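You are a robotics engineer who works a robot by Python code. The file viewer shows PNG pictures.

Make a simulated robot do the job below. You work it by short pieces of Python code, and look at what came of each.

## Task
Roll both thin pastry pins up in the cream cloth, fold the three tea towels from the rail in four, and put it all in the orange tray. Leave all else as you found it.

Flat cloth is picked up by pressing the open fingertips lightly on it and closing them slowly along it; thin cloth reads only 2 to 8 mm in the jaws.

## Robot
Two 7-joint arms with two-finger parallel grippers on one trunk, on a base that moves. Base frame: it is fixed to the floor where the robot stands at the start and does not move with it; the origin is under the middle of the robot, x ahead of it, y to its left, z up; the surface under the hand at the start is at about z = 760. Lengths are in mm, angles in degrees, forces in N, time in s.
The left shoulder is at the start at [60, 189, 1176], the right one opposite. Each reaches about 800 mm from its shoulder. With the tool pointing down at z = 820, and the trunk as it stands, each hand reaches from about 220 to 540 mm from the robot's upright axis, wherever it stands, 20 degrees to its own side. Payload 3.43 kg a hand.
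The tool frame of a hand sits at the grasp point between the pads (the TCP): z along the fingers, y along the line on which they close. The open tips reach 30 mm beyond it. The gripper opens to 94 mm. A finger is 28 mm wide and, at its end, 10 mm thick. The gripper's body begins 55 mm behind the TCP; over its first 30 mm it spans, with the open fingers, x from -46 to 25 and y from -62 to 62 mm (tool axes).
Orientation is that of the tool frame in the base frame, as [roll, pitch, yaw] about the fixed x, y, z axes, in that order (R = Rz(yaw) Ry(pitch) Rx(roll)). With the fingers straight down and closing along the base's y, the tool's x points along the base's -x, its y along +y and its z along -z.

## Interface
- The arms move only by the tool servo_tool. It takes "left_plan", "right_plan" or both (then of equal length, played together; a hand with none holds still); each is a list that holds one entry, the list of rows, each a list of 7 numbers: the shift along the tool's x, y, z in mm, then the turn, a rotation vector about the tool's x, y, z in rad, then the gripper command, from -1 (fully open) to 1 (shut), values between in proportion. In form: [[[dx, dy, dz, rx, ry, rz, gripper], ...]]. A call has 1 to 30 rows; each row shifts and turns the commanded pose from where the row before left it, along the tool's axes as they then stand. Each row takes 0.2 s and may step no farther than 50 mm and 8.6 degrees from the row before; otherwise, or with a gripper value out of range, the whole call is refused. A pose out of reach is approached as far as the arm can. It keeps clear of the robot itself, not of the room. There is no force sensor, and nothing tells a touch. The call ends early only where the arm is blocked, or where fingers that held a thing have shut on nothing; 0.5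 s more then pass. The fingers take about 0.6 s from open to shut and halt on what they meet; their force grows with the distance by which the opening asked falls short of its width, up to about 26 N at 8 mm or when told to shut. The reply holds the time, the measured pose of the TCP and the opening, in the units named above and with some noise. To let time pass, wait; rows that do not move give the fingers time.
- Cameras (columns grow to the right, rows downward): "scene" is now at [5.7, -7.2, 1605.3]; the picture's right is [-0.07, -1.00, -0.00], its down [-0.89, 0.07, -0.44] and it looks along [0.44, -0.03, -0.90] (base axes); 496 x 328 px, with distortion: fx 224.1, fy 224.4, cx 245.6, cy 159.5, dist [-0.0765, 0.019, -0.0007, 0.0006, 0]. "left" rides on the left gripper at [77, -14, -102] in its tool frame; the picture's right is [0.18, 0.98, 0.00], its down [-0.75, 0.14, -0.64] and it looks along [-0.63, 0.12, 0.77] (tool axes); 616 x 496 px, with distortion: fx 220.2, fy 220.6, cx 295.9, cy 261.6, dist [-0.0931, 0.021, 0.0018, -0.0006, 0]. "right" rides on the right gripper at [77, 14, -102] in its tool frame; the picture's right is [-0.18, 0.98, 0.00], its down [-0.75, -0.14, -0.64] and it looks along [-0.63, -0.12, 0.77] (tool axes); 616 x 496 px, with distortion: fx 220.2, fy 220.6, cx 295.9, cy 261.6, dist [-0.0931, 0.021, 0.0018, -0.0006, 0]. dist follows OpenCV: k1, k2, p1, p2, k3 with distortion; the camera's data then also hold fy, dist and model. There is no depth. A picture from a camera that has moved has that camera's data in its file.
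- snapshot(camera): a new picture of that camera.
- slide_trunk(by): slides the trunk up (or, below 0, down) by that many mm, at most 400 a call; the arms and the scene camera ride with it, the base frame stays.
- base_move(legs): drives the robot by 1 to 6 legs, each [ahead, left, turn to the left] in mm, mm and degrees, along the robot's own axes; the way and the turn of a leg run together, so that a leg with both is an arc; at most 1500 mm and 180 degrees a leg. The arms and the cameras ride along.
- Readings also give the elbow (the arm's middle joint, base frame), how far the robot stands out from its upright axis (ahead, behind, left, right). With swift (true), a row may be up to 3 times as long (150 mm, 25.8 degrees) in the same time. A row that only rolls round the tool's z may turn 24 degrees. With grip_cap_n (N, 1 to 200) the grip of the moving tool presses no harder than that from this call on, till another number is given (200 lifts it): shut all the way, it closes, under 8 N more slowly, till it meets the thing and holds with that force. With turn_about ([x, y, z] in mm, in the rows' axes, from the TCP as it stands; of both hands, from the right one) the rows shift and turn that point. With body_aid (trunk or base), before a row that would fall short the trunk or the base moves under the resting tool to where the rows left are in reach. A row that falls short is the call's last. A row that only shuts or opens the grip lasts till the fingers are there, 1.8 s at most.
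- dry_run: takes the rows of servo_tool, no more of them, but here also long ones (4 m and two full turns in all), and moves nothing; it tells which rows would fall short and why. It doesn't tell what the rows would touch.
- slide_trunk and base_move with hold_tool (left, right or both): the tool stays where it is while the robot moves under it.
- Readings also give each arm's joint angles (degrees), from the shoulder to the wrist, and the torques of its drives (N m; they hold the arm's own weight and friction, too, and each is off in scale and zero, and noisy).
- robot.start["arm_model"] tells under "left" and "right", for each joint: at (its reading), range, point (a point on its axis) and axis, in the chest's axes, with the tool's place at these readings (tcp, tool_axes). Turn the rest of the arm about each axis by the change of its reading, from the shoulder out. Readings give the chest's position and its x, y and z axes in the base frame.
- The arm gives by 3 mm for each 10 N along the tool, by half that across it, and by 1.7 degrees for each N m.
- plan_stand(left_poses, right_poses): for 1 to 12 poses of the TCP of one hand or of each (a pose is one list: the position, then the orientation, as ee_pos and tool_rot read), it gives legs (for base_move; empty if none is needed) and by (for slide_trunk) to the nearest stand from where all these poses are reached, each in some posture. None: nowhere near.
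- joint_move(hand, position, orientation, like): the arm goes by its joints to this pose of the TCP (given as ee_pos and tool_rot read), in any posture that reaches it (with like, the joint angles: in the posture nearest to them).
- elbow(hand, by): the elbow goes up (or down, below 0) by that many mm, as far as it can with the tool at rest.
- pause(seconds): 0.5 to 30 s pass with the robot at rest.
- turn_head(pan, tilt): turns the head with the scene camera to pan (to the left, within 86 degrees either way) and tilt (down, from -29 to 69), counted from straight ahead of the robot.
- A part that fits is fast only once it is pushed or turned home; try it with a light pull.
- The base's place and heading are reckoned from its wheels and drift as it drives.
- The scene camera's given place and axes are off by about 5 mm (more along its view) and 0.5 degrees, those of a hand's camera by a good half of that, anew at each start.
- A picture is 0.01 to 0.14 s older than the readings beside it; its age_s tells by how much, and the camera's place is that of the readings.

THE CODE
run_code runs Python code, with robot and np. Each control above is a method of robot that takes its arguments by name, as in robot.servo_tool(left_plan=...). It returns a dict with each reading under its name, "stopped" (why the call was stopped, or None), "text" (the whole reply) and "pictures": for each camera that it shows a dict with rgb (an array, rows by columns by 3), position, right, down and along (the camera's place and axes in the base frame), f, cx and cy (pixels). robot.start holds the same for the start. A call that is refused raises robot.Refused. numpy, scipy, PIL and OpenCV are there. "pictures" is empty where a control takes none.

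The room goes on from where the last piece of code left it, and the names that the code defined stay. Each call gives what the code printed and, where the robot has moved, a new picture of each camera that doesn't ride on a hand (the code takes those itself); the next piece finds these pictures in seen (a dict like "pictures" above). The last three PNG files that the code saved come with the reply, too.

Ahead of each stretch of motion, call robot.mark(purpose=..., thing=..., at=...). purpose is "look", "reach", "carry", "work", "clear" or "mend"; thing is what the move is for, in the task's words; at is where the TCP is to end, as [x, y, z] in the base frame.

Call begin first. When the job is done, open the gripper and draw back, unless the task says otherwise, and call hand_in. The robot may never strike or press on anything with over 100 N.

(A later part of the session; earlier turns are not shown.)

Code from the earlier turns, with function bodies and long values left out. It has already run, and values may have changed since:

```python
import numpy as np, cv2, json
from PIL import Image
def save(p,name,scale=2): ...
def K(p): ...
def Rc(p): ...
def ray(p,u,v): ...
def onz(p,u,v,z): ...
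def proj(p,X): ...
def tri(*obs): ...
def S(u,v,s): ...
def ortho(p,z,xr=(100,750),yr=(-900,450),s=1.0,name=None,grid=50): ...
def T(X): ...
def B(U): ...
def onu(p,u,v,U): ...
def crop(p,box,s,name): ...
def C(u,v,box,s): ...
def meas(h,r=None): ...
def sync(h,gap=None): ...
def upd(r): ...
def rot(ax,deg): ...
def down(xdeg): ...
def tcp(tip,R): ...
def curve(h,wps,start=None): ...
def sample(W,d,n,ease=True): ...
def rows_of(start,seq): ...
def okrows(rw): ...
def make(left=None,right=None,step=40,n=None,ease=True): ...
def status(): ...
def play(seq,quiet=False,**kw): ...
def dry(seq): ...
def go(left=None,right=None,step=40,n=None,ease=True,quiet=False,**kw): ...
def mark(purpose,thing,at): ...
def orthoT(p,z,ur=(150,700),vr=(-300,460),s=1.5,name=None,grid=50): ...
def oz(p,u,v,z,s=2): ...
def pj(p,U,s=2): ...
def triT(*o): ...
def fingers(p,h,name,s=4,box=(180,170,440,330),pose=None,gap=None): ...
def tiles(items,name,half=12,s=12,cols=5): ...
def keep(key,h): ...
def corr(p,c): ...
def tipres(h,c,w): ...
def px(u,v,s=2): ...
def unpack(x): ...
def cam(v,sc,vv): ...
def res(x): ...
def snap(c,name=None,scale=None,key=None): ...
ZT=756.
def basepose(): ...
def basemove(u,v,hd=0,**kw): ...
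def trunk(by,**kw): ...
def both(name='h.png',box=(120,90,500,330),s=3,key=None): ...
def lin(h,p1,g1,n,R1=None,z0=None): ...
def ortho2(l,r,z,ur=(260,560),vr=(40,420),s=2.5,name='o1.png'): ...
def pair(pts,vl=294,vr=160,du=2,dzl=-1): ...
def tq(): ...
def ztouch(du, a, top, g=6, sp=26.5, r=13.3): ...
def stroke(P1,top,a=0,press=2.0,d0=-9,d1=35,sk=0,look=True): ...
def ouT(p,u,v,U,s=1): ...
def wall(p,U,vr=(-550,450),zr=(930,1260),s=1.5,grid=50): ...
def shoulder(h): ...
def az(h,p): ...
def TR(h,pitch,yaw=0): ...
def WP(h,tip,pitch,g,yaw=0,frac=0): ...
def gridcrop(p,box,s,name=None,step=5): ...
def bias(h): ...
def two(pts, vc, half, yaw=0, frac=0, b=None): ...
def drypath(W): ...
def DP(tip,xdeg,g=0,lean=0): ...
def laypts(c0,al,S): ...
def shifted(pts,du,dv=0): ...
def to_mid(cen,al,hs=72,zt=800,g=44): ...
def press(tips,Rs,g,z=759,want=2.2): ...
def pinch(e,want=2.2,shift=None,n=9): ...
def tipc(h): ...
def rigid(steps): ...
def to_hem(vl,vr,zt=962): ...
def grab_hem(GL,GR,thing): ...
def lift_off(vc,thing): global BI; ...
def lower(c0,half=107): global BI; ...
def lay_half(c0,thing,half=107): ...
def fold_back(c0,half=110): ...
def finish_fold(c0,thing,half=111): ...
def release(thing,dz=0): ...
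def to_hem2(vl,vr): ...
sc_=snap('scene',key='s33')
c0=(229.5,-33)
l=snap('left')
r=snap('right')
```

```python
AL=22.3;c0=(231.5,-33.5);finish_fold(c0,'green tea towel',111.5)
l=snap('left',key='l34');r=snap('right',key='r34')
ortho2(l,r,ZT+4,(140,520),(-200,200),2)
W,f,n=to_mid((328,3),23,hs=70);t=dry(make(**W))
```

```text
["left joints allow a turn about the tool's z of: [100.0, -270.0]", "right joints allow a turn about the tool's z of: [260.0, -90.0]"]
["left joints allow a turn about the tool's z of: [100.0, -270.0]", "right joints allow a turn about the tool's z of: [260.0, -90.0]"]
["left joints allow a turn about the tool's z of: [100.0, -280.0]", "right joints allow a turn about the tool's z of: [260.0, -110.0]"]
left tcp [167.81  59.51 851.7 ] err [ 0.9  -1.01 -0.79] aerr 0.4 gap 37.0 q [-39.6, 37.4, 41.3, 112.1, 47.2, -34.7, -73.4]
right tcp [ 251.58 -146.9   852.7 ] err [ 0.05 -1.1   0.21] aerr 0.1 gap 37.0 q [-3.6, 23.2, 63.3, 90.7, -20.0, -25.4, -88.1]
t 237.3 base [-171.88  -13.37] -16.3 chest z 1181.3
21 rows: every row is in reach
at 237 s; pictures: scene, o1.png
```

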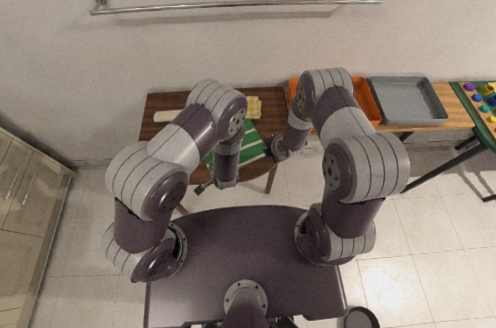

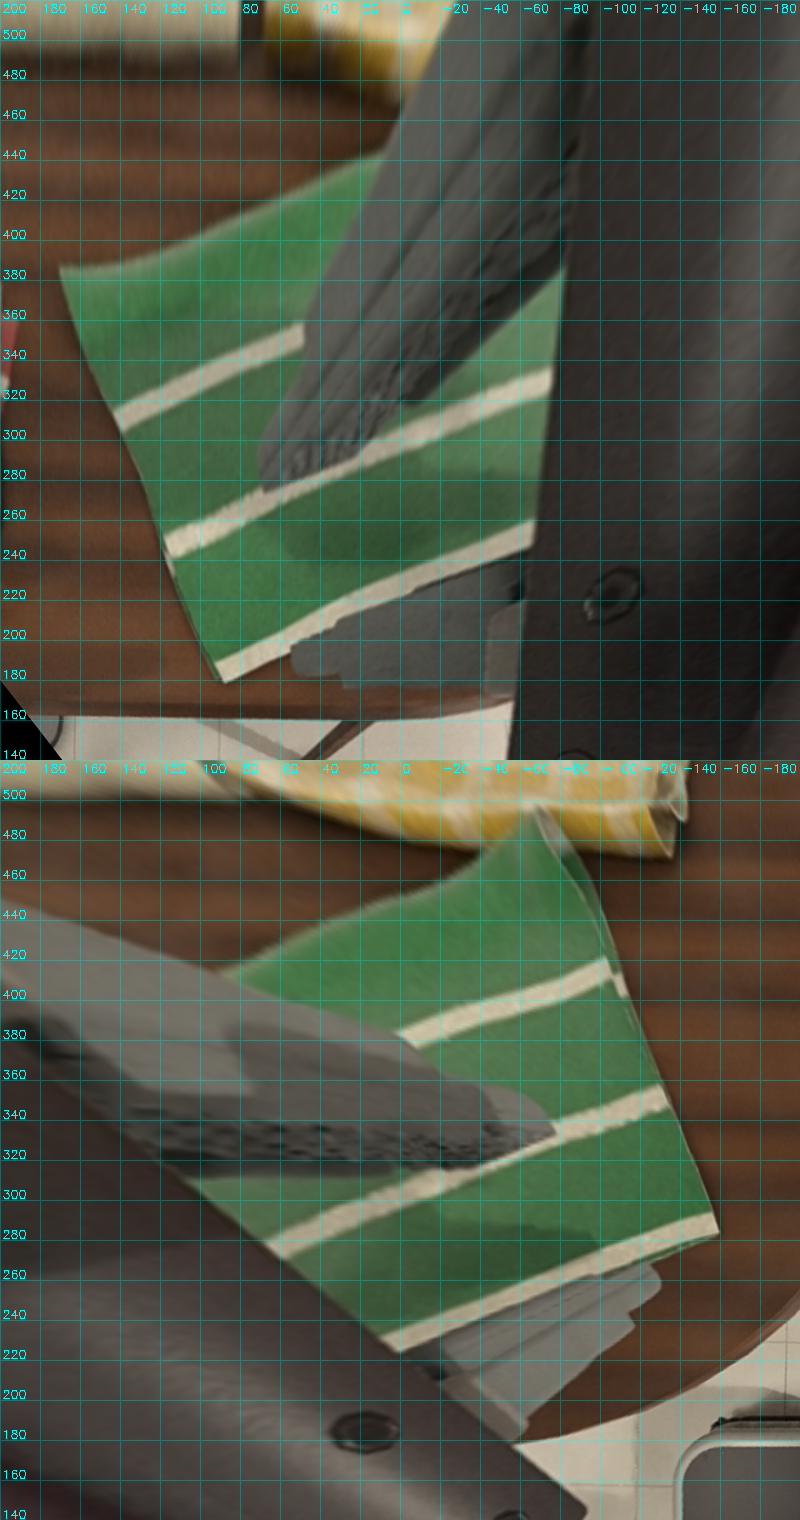

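```python
al=22.5
W,f,n=to_mid((326,2),al,hs=71,g=48)
W2={h:W[h]+[(W[h][-1][0]-[0,0,43],W[h][-1][1],48)] for h in W}
t=dry(make(**W2))
if 'every row' in t:
    mark('reach','green tea towel',W['right'][-1][0]);go(**W)
    l=snap('left',key='l35');r=snap('right',key='r35')
    ortho2(l,r,ZT+4,(140,520),(-200,200),2)
```

```text
22 rows: every row is in reach
["left joints allow a turn about the tool's z of: [30.0, -310.0]", "right joints allow a turn about the tool's z of: [170.0, -170.0]"]
left tcp [392.03  28.93 829.3 ] err [ 0.43 -0.24 -0.7 ] aerr 0.3 gap 47.0 q [-16.8, 74.0, 8.8, 54.5, -0.1, 42.9, -140.9]
right tcp [260.49 -26.61 829.4 ] err [ 0.08 -1.44 -0.6 ] aerr 0.2 gap 47.0 q [-25.1, 44.0, 42.1, 71.2, -0.1, 22.6, 3.2]
t 242.6 base [-171.88  -13.37] -16.3 chest z 1181.2
at 243 s; pictures: scene, o1.png
```

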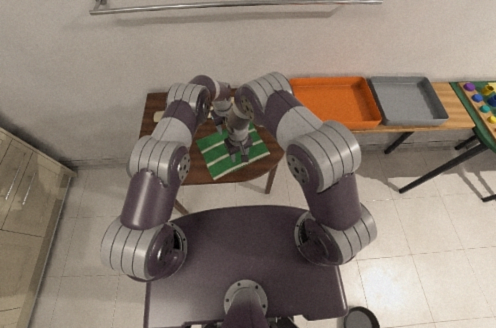

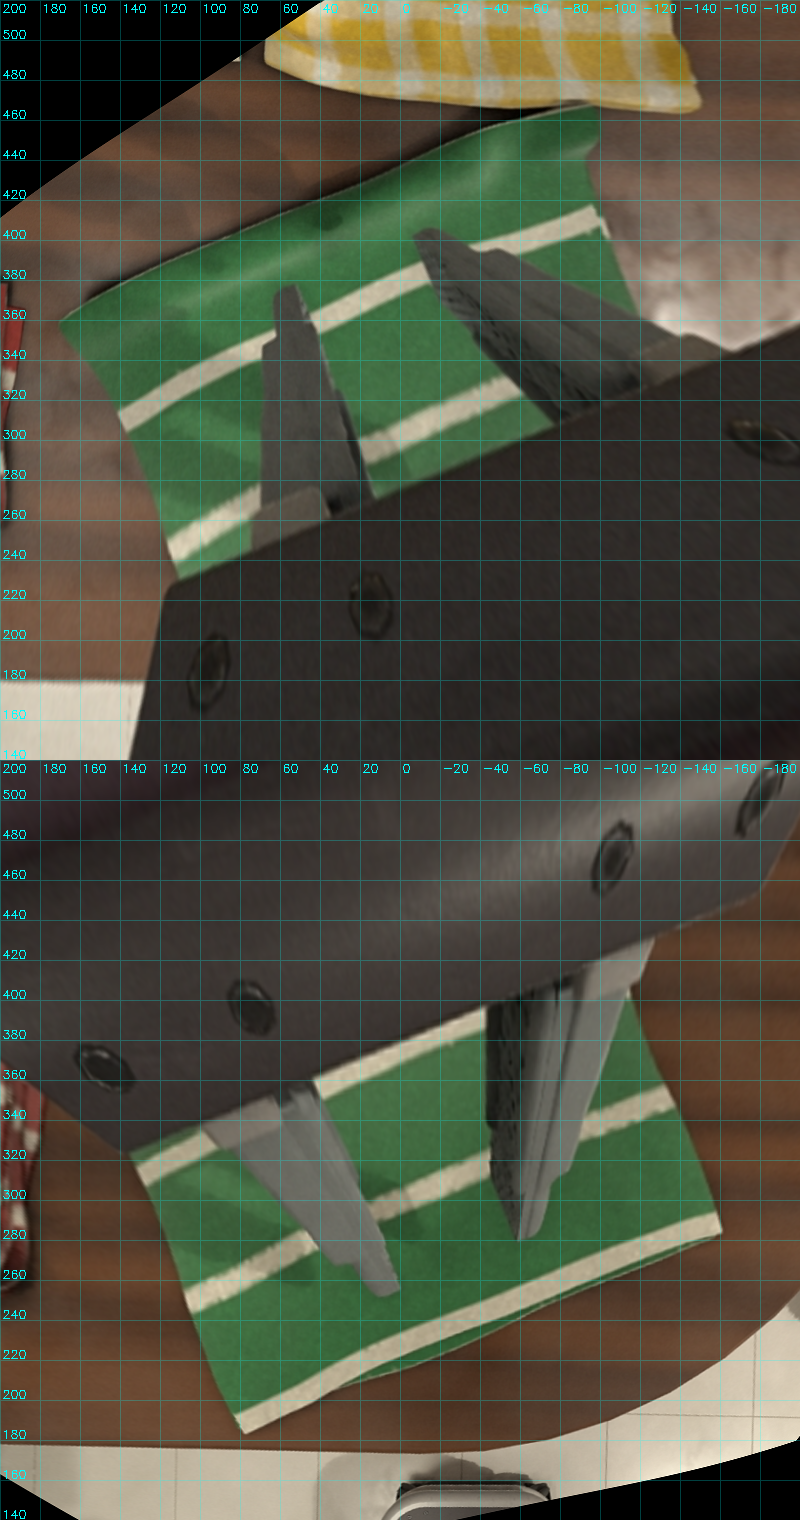

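```python
status()
```

```text
left tcp [392.03  28.93 829.3 ] err [ 0.43 -0.24 -0.7 ] aerr 0.3 gap 47.0 q [-16.8, 74.0, 8.8, 54.5, -0.1, 42.9, -140.9]
right tcp [260.49 -26.61 829.4 ] err [ 0.08 -1.44 -0.6 ] aerr 0.2 gap 47.0 q [-25.1, 44.0, 42.1, 71.2, -0.1, 22.6, 3.2]
t 242.6 base [-171.88  -13.37] -16.3 chest z 1181.2
at 243 s; pictures: none, as the robot has not moved
```

```python
s=snap('scene','s.png')
l,r=both('h.png',box=(0,0,616,496),s=1.5)
ortho2(l,r,759,ur=(140,520),vr=(-200,220),s=2)
```

```text
at 243 s; pictures: s.png, h.png, o1.png
```

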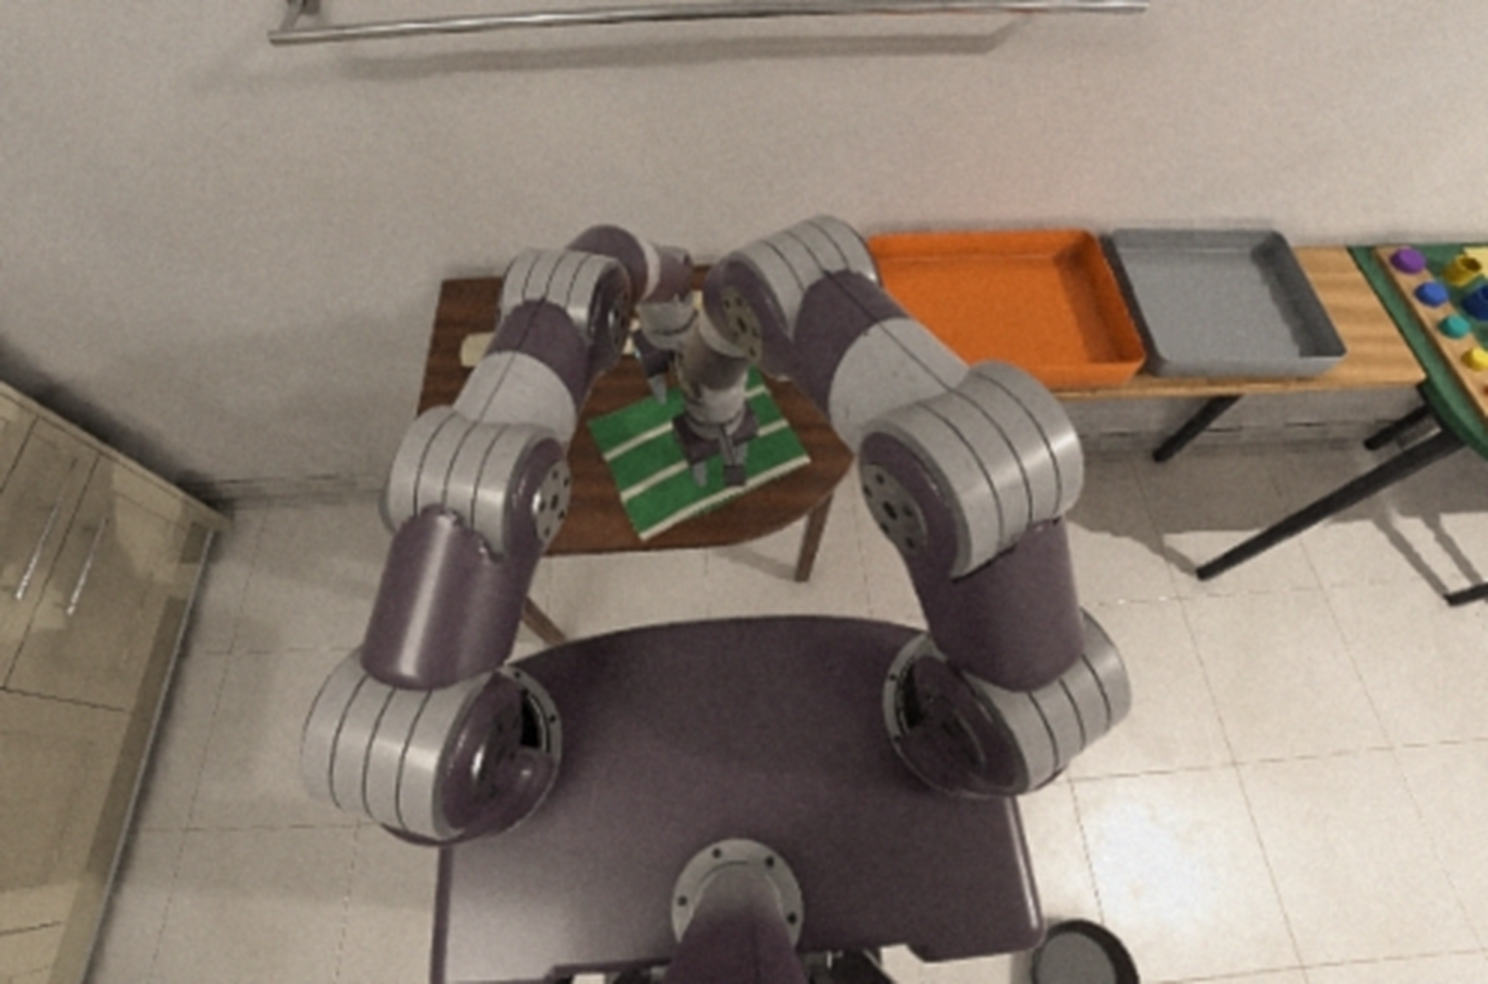

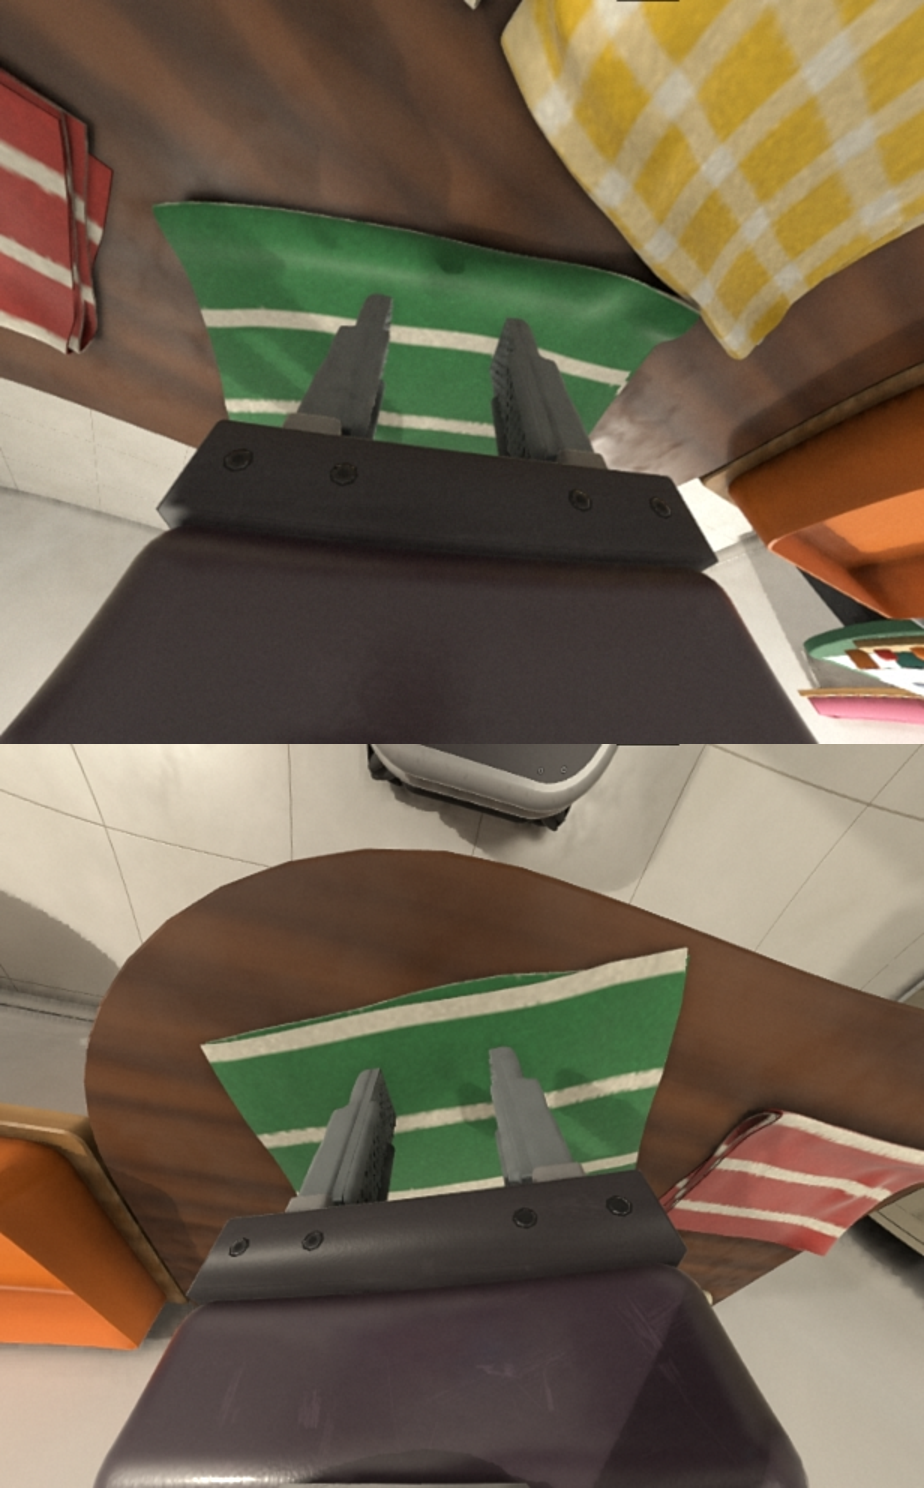

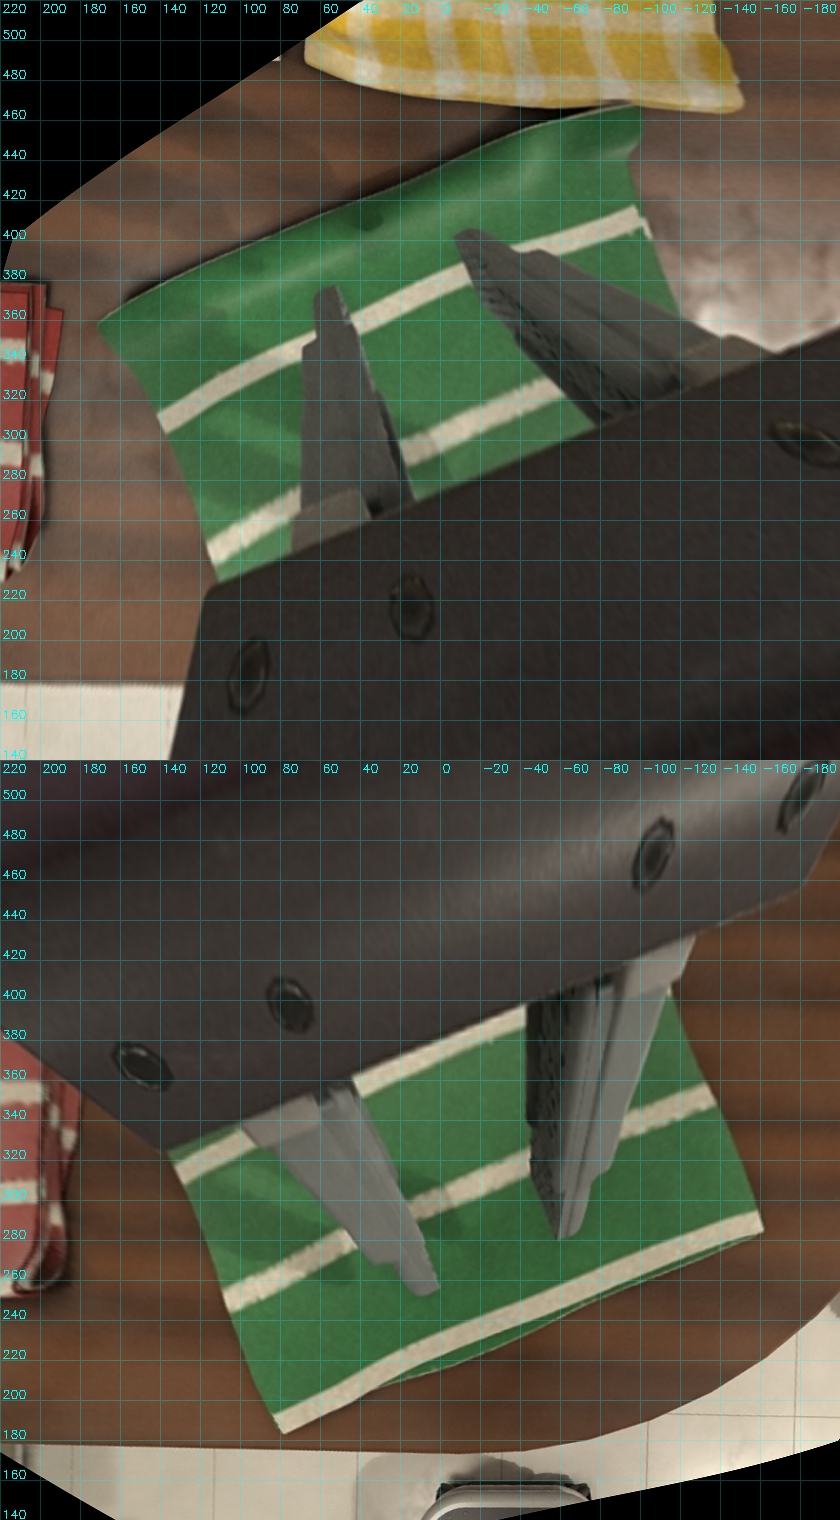

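```python
mark('reach','green tea towel',[263,-29,788])
e=press({'left':(390,33),'right':(263,-29)},{'left':down(22.5),'right':down(22.5-180)},48,z=758)
status()
```

```text
["left joints allow a turn about the tool's z of: [30.0, -310.0]", "right joints allow a turn about the tool's z of: [170.0, -170.0]"]
press err {'left': np.float64(1.2999999999998408), 'right': np.float64(1.6000000000000227)} touch z {'left': np.float64(759.3), 'right': np.float64(759.6)}
left tcp [390.91  32.36 789.3 ] err [ 1.34 -0.88  0.6 ] aerr 0.2 gap 46.9 q [-16.4, 80.9, 8.2, 49.4, -0.2, 41.7, -141.3]
right tcp [262.66 -28.68 789.6 ] err [-0.26 -1.12  1.  ] aerr 0.2 gap 47.0 q [-24.7, 51.7, 41.7, 66.0, -0.2, 20.6, 2.9]
t 244.0 base [-171.88  -13.37] -16.3 chest z 1181.5
at 244 s; pictures: scene
```

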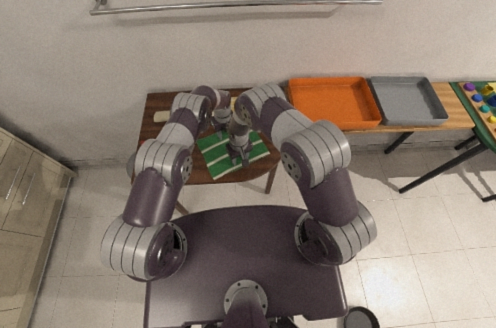

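```python
mark('work','green tea towel',[263,-29,812])
pinch(e,want=2.4,n=10)
c=(tipc('left')+tipc('right'))/2
go(**rigid([(c+[0,0,24],0,0,0)]),n=3)
l,r=both('h.png',box=(60,60,560,360),s=2)
```

```text
["left joints allow a turn about the tool's z of: [30.0, -310.0]", "right joints allow a turn about the tool's z of: [170.0, -170.0]"]
left tcp [390.61  31.96 790.2 ] err [ 1.04 -1.28  2.6 ] aerr 0.4 gap 5.3 q [-16.3, 80.1, 8.7, 50.1, 0.2, 40.6, -141.6]
right tcp [263.47 -28.23 789.8 ] err [ 0.55 -0.68  2.  ] aerr 0.3 gap 5.6 q [-24.7, 51.5, 41.7, 66.1, -0.1, 20.2, 2.7]
t 252.7 base [-171.88  -13.37] -16.3 chest z 1181.3
["left joints allow a turn about the tool's z of: [30.0, -310.0]", "right joints allow a turn about the tool's z of: [170.0, -170.0]"]
left tcp [389.86  33.09 810.6 ] err [ 0.29 -0.15 -1.1 ] aerr 0.1 gap 4.2 q [-16.3, 75.8, 9.6, 53.6, 0.0, 40.7, -141.5]
right tcp [262.22 -28.6  811.3 ] err [-0.7  -1.05 -0.4 ] aerr 0.1 gap 5.2 q [-24.7, 47.2, 42.1, 69.2, -0.1, 21.2, 2.6]
t 253.8 base [-171.88  -13.37] -16.3 chest z 1181.2
at 254 s; pictures: scene, h.png
```

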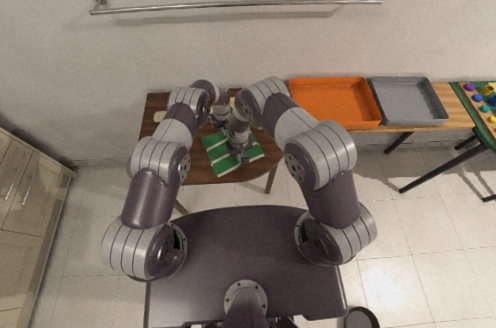

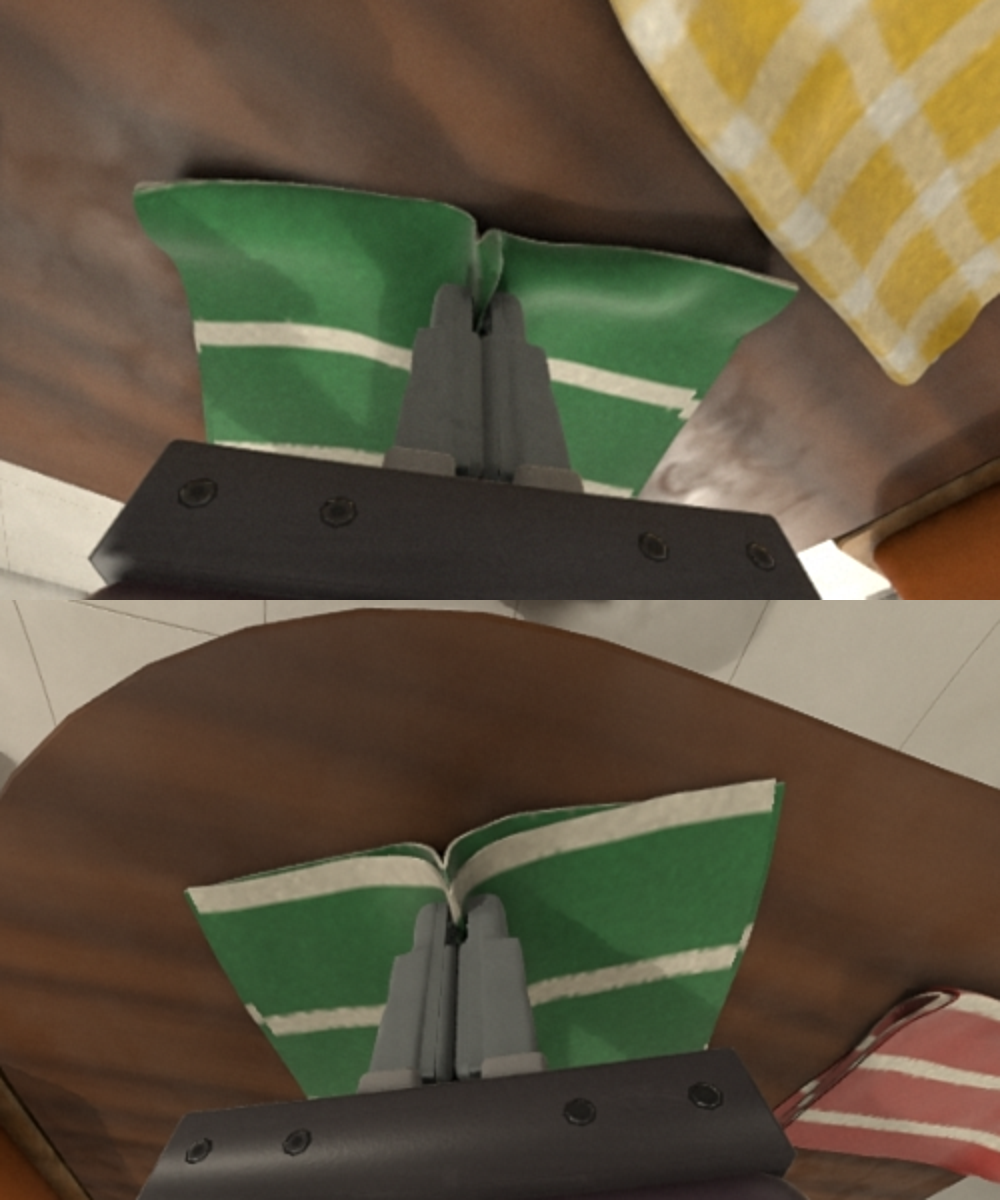

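```python
c=(tipc('left')+tipc('right'))/2;print(c)
W=rigid([([c[0],c[1],835],0,0,0),([c[0],c[1],888],0,0,0),([336,-3,925],28,0,0),([350,-13,950],65.5,-8,0)])
seq=make(**W,step=24);t=dry(seq)
```

```text
[326.24   2.84 781.7 ]
20 rows: every row is in reach
at 254 s; pictures: scene
```

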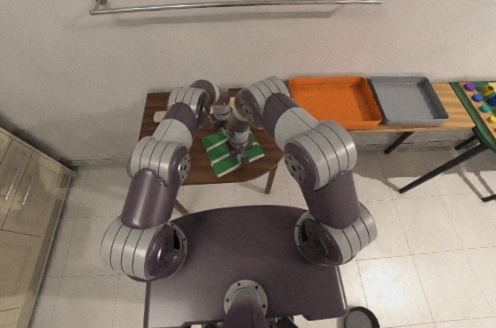

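```python
mark('work','green tea towel',W['right'][-1][0])
play(seq)
s=snap('scene','s.png')
l,r=both('h.png',box=(60,0,560,360),s=2)
```

```text
["left joints allow a turn about the tool's z of: [100.0, -240.0]", "right joints allow a turn about the tool's z of: [240.0, -100.0]"]
left tcp [345.55  56.26 979.1 ] err [ 1.13 -0.89 -0.61] aerr 0.3 gap 3.8 q [-16.2, 36.2, 19.9, 84.4, -4.8, 32.0, -72.3]
right tcp [347.3  -84.86 979.7 ] err [ 0.08 -1.54 -0.01] aerr 0.2 gap 3.8 q [-14.9, 27.8, 36.8, 72.8, -3.6, 34.7, -69.8]
t 258.3 base [-171.88  -13.37] -16.3 chest z 1182.0
at 259 s; pictures: scene, s.png, h.png
```

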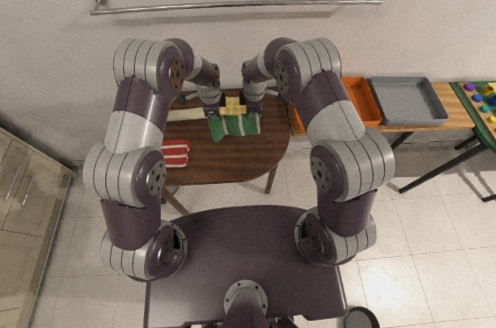

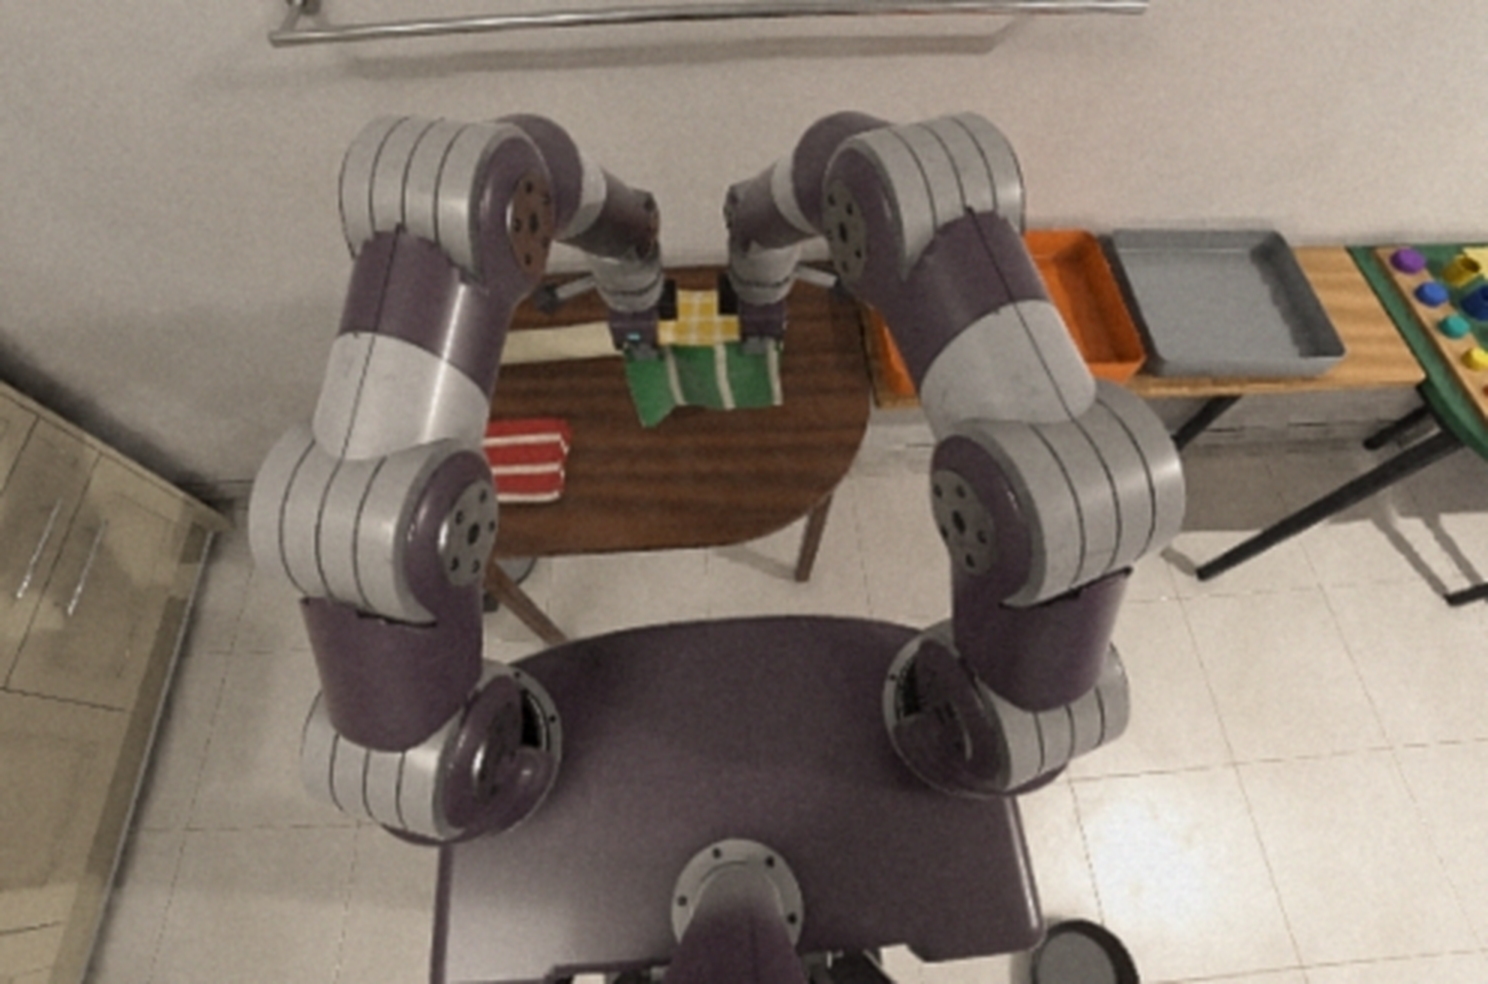

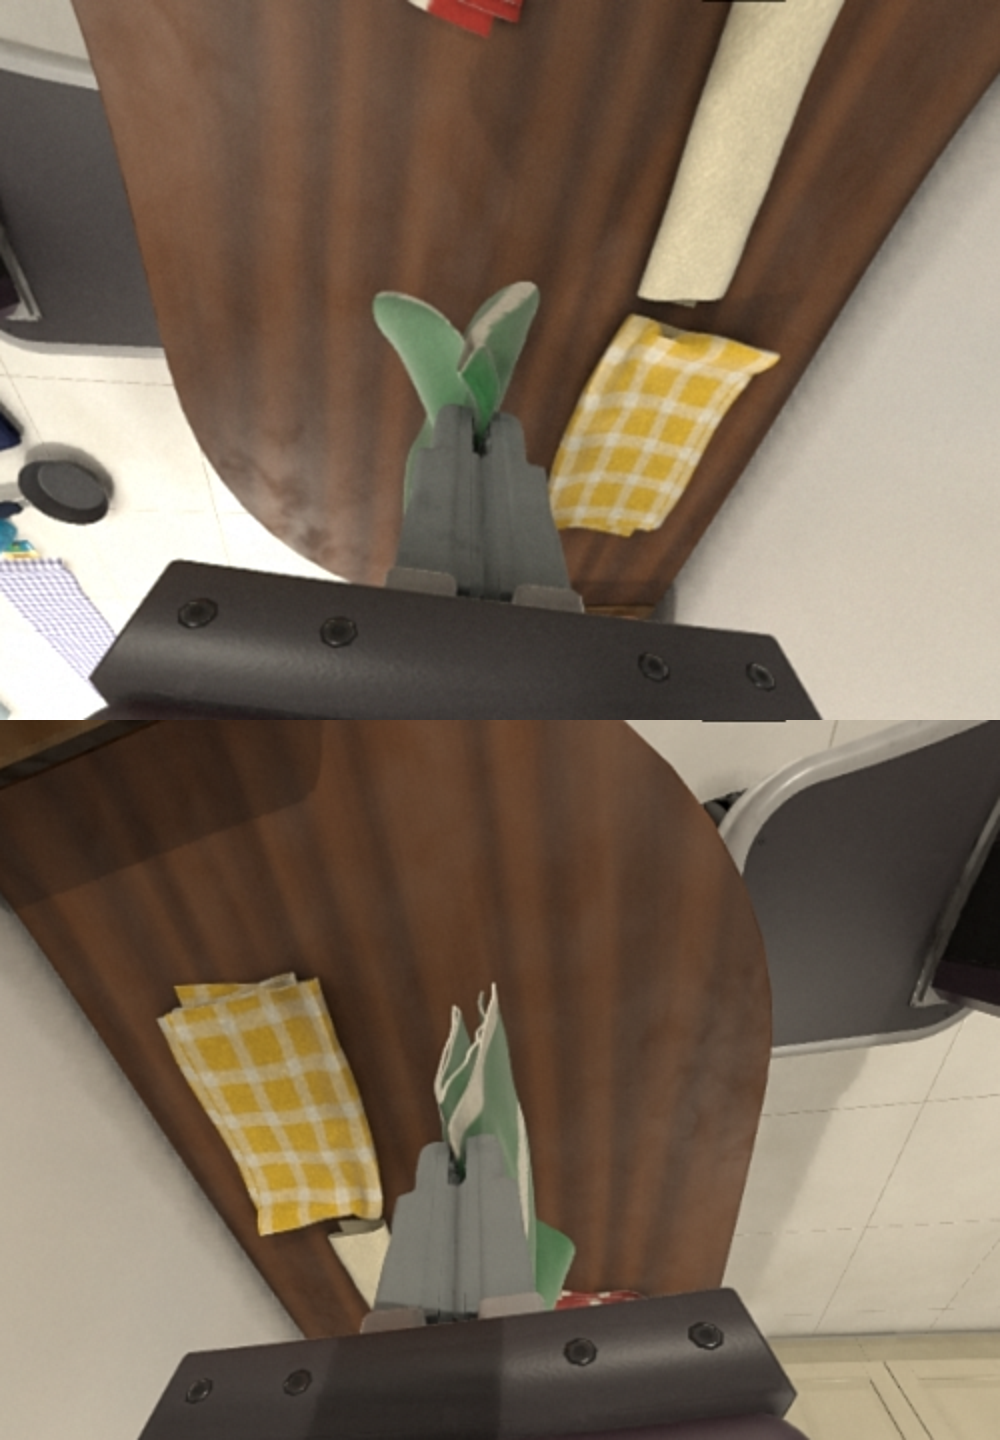

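```python
print(triT((l,377/2+60,298/2,1),(s,645,425,3)))
print(triT((r,573/2+60,(1245-720)/2,1),(s,645,425,3)))
print(triT((r,493/2+60,(985-720)/2,1),(s,781,405,3)))
print(tipc('left'),tipc('right'))
crop(s,(190,95,280,155),10,'c.png') if False else None
im=Image.fromarray(np.asarray(s['rgb']).astype(np.uint8)).crop((190,95,280,155));im.resize((900,600),Image.BICUBIC).save('c.png')
```

```text
(array([315.14,  73.01, 833.4 ]), [0.9, 0.9])
(array([324.88,  74.64, 811.9 ]), [2.9, 2.9])
(array([ 350.63, -118.29,  803.9 ]), [0.3, 0.3])
[348.6   57.23 950.  ] [351.4  -83.23 950.  ]
at 259 s; pictures: c.png
```

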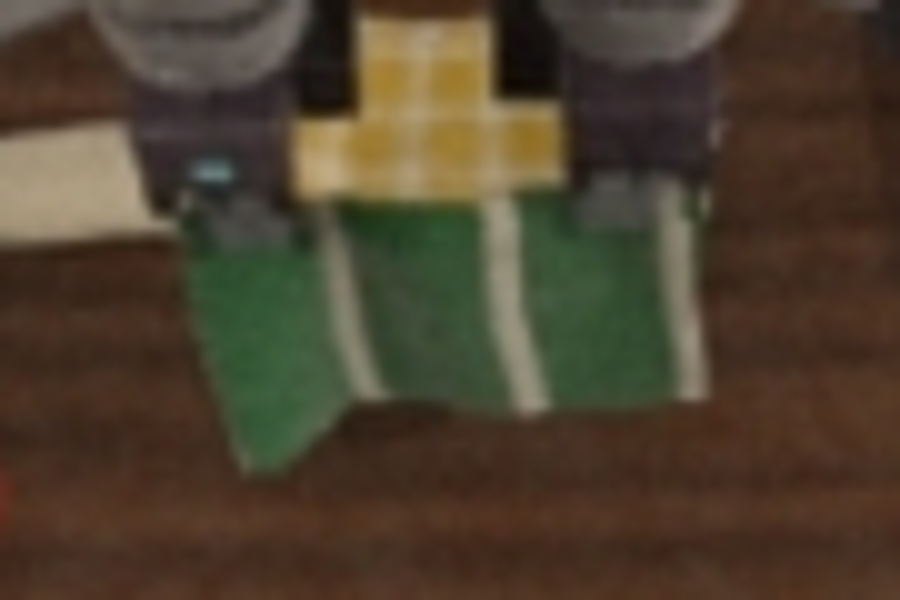

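```python
mark('carry','green tea towel',[474,-557,980])
basemove(-45,-487)
s=snap('scene','s.png',key='tray_s')
l,r=both('h.png',box=(0,0,616,400),s=1.8,key='tray')
```

```text
leg [ 126.1 -473.9   -0.2] None
left tcp [ 475.38 -420.4   978.7 ] err [0. 0. 0.] aerr 0.0 gap 3.8 q [-16.1, 35.9, 20.1, 84.8, -4.4, 31.3, -72.7]
right tcp [ 477.36 -561.24  979.8 ] err [0. 0. 0.] aerr 0.0 gap 3.8 q [-15.0, 27.8, 36.8, 72.8, -3.6, 34.7, -69.7]
t 262.2 base [ -39.64 -491.5 ] -16.2 chest z 1182.0
at 263 s; pictures: scene, s.png, h.png
```

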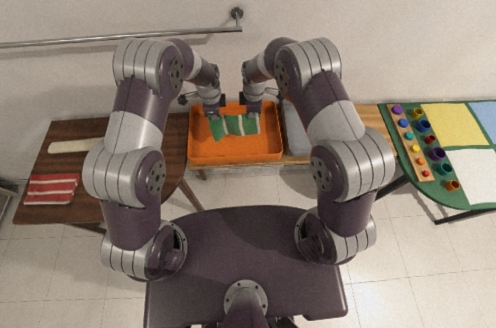

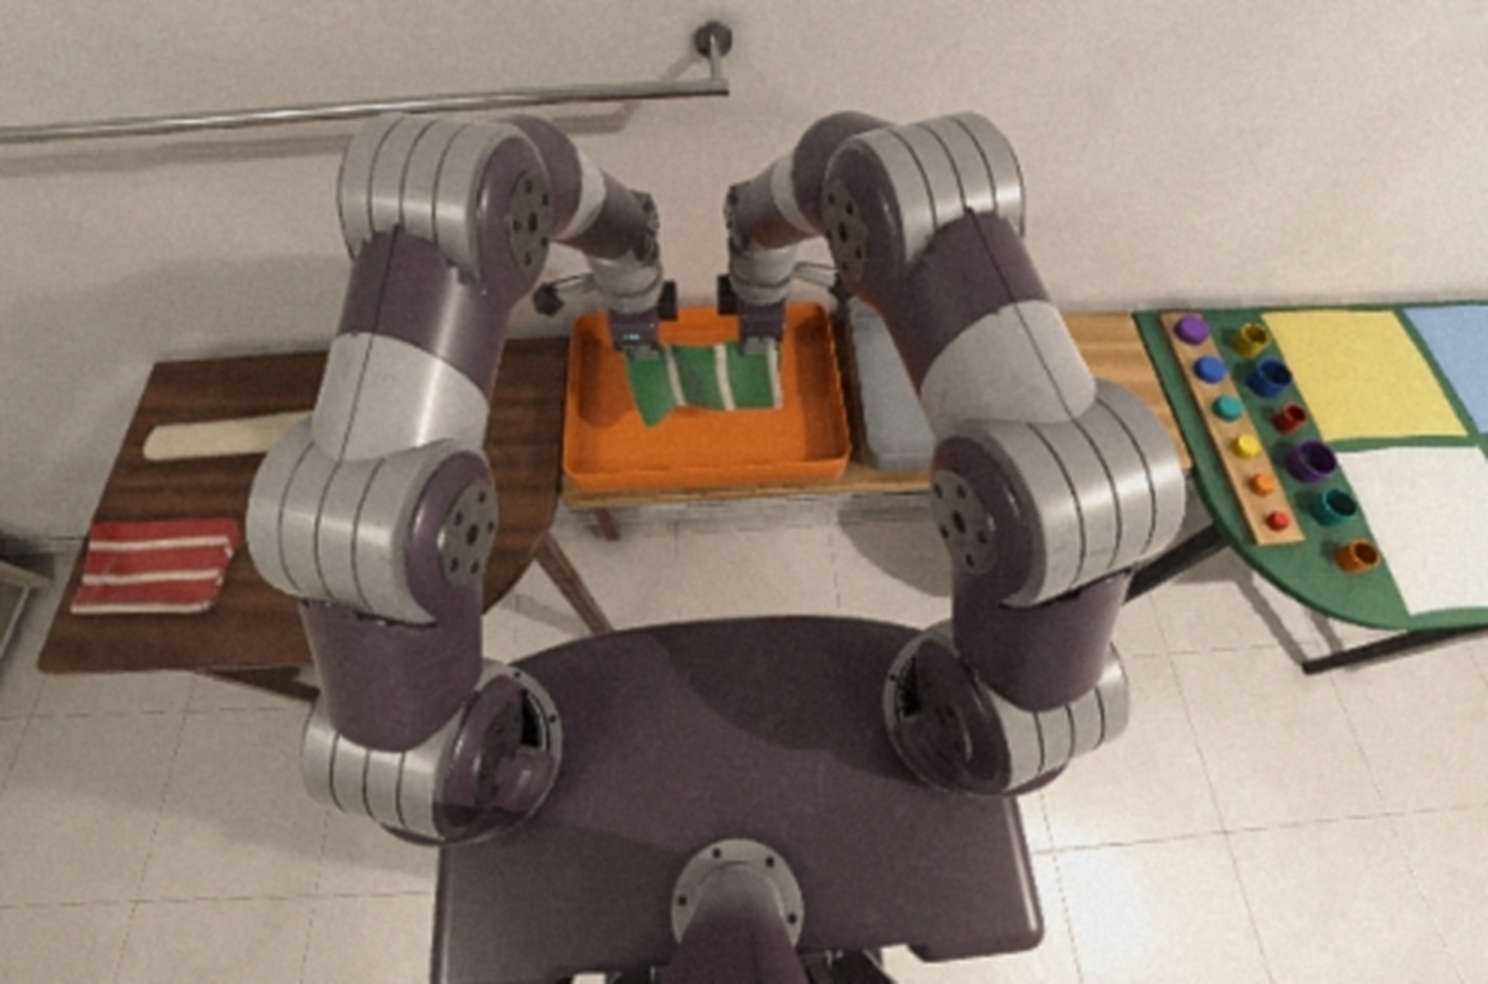

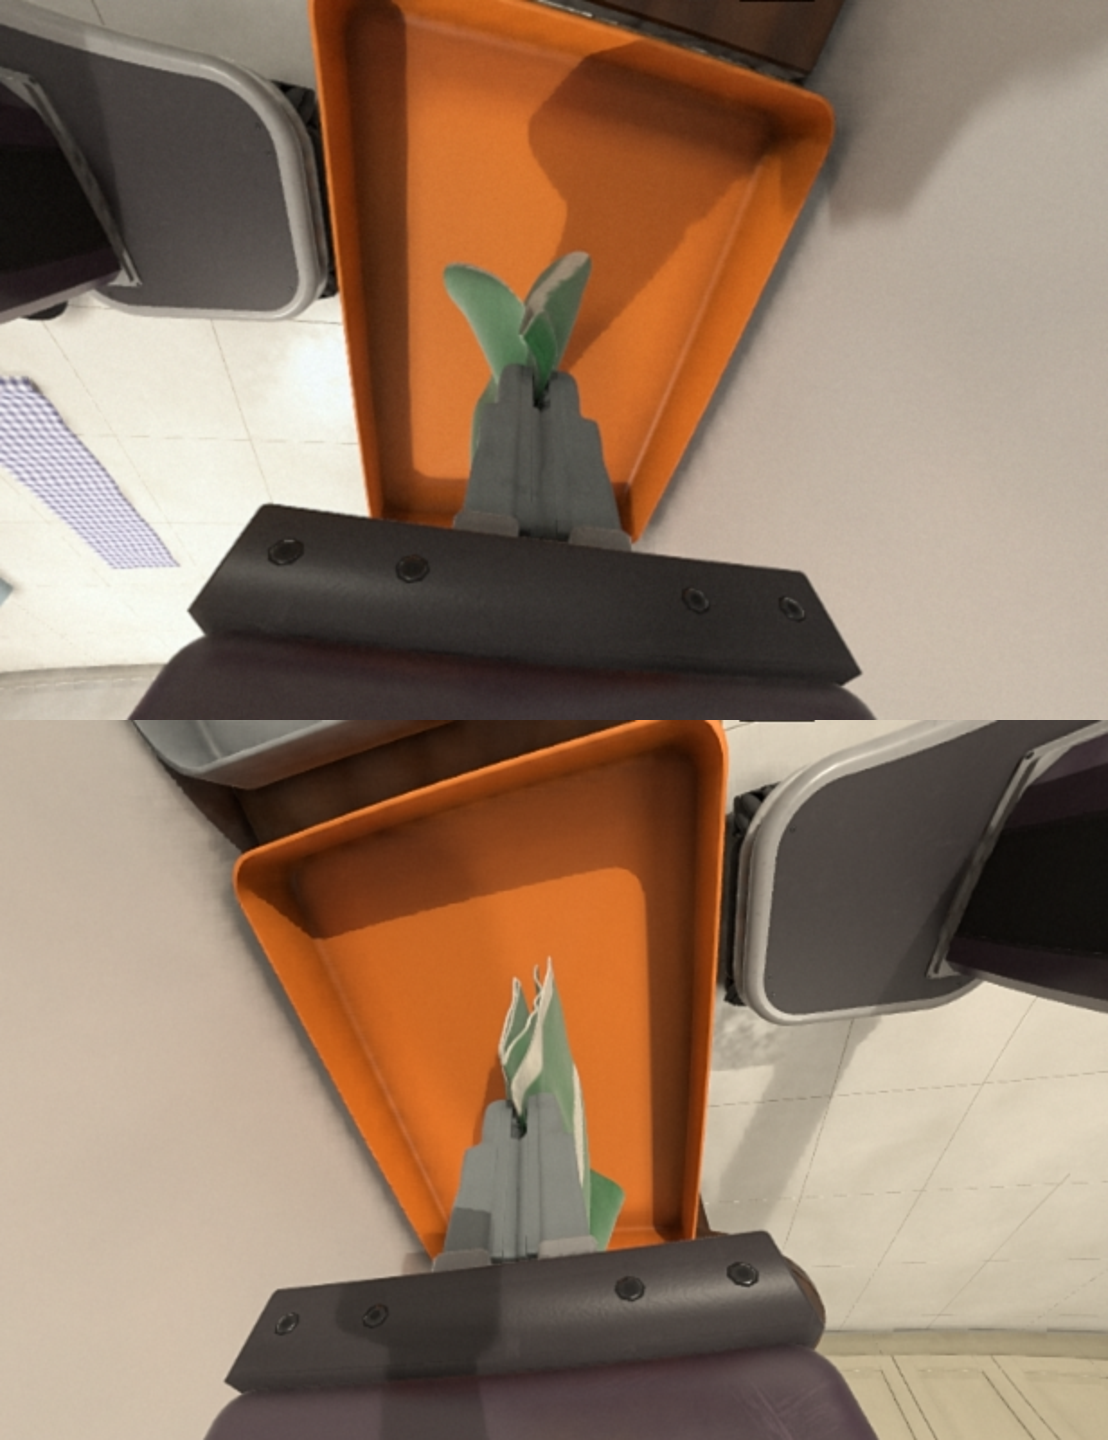

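```python
ur=(340,720);vr=(-740,-240)
def tri3(z,name):
    ims=[orthoT(p,z,ur,vr,1.6,grid=20) for p in (l,r,s)]
    Image.fromarray(np.vstack(ims)).save(name)
tri3(810,'o1.png');tri3(760,'o2.png')
```

```text
at 263 s; pictures: o1.png, o2.png
```

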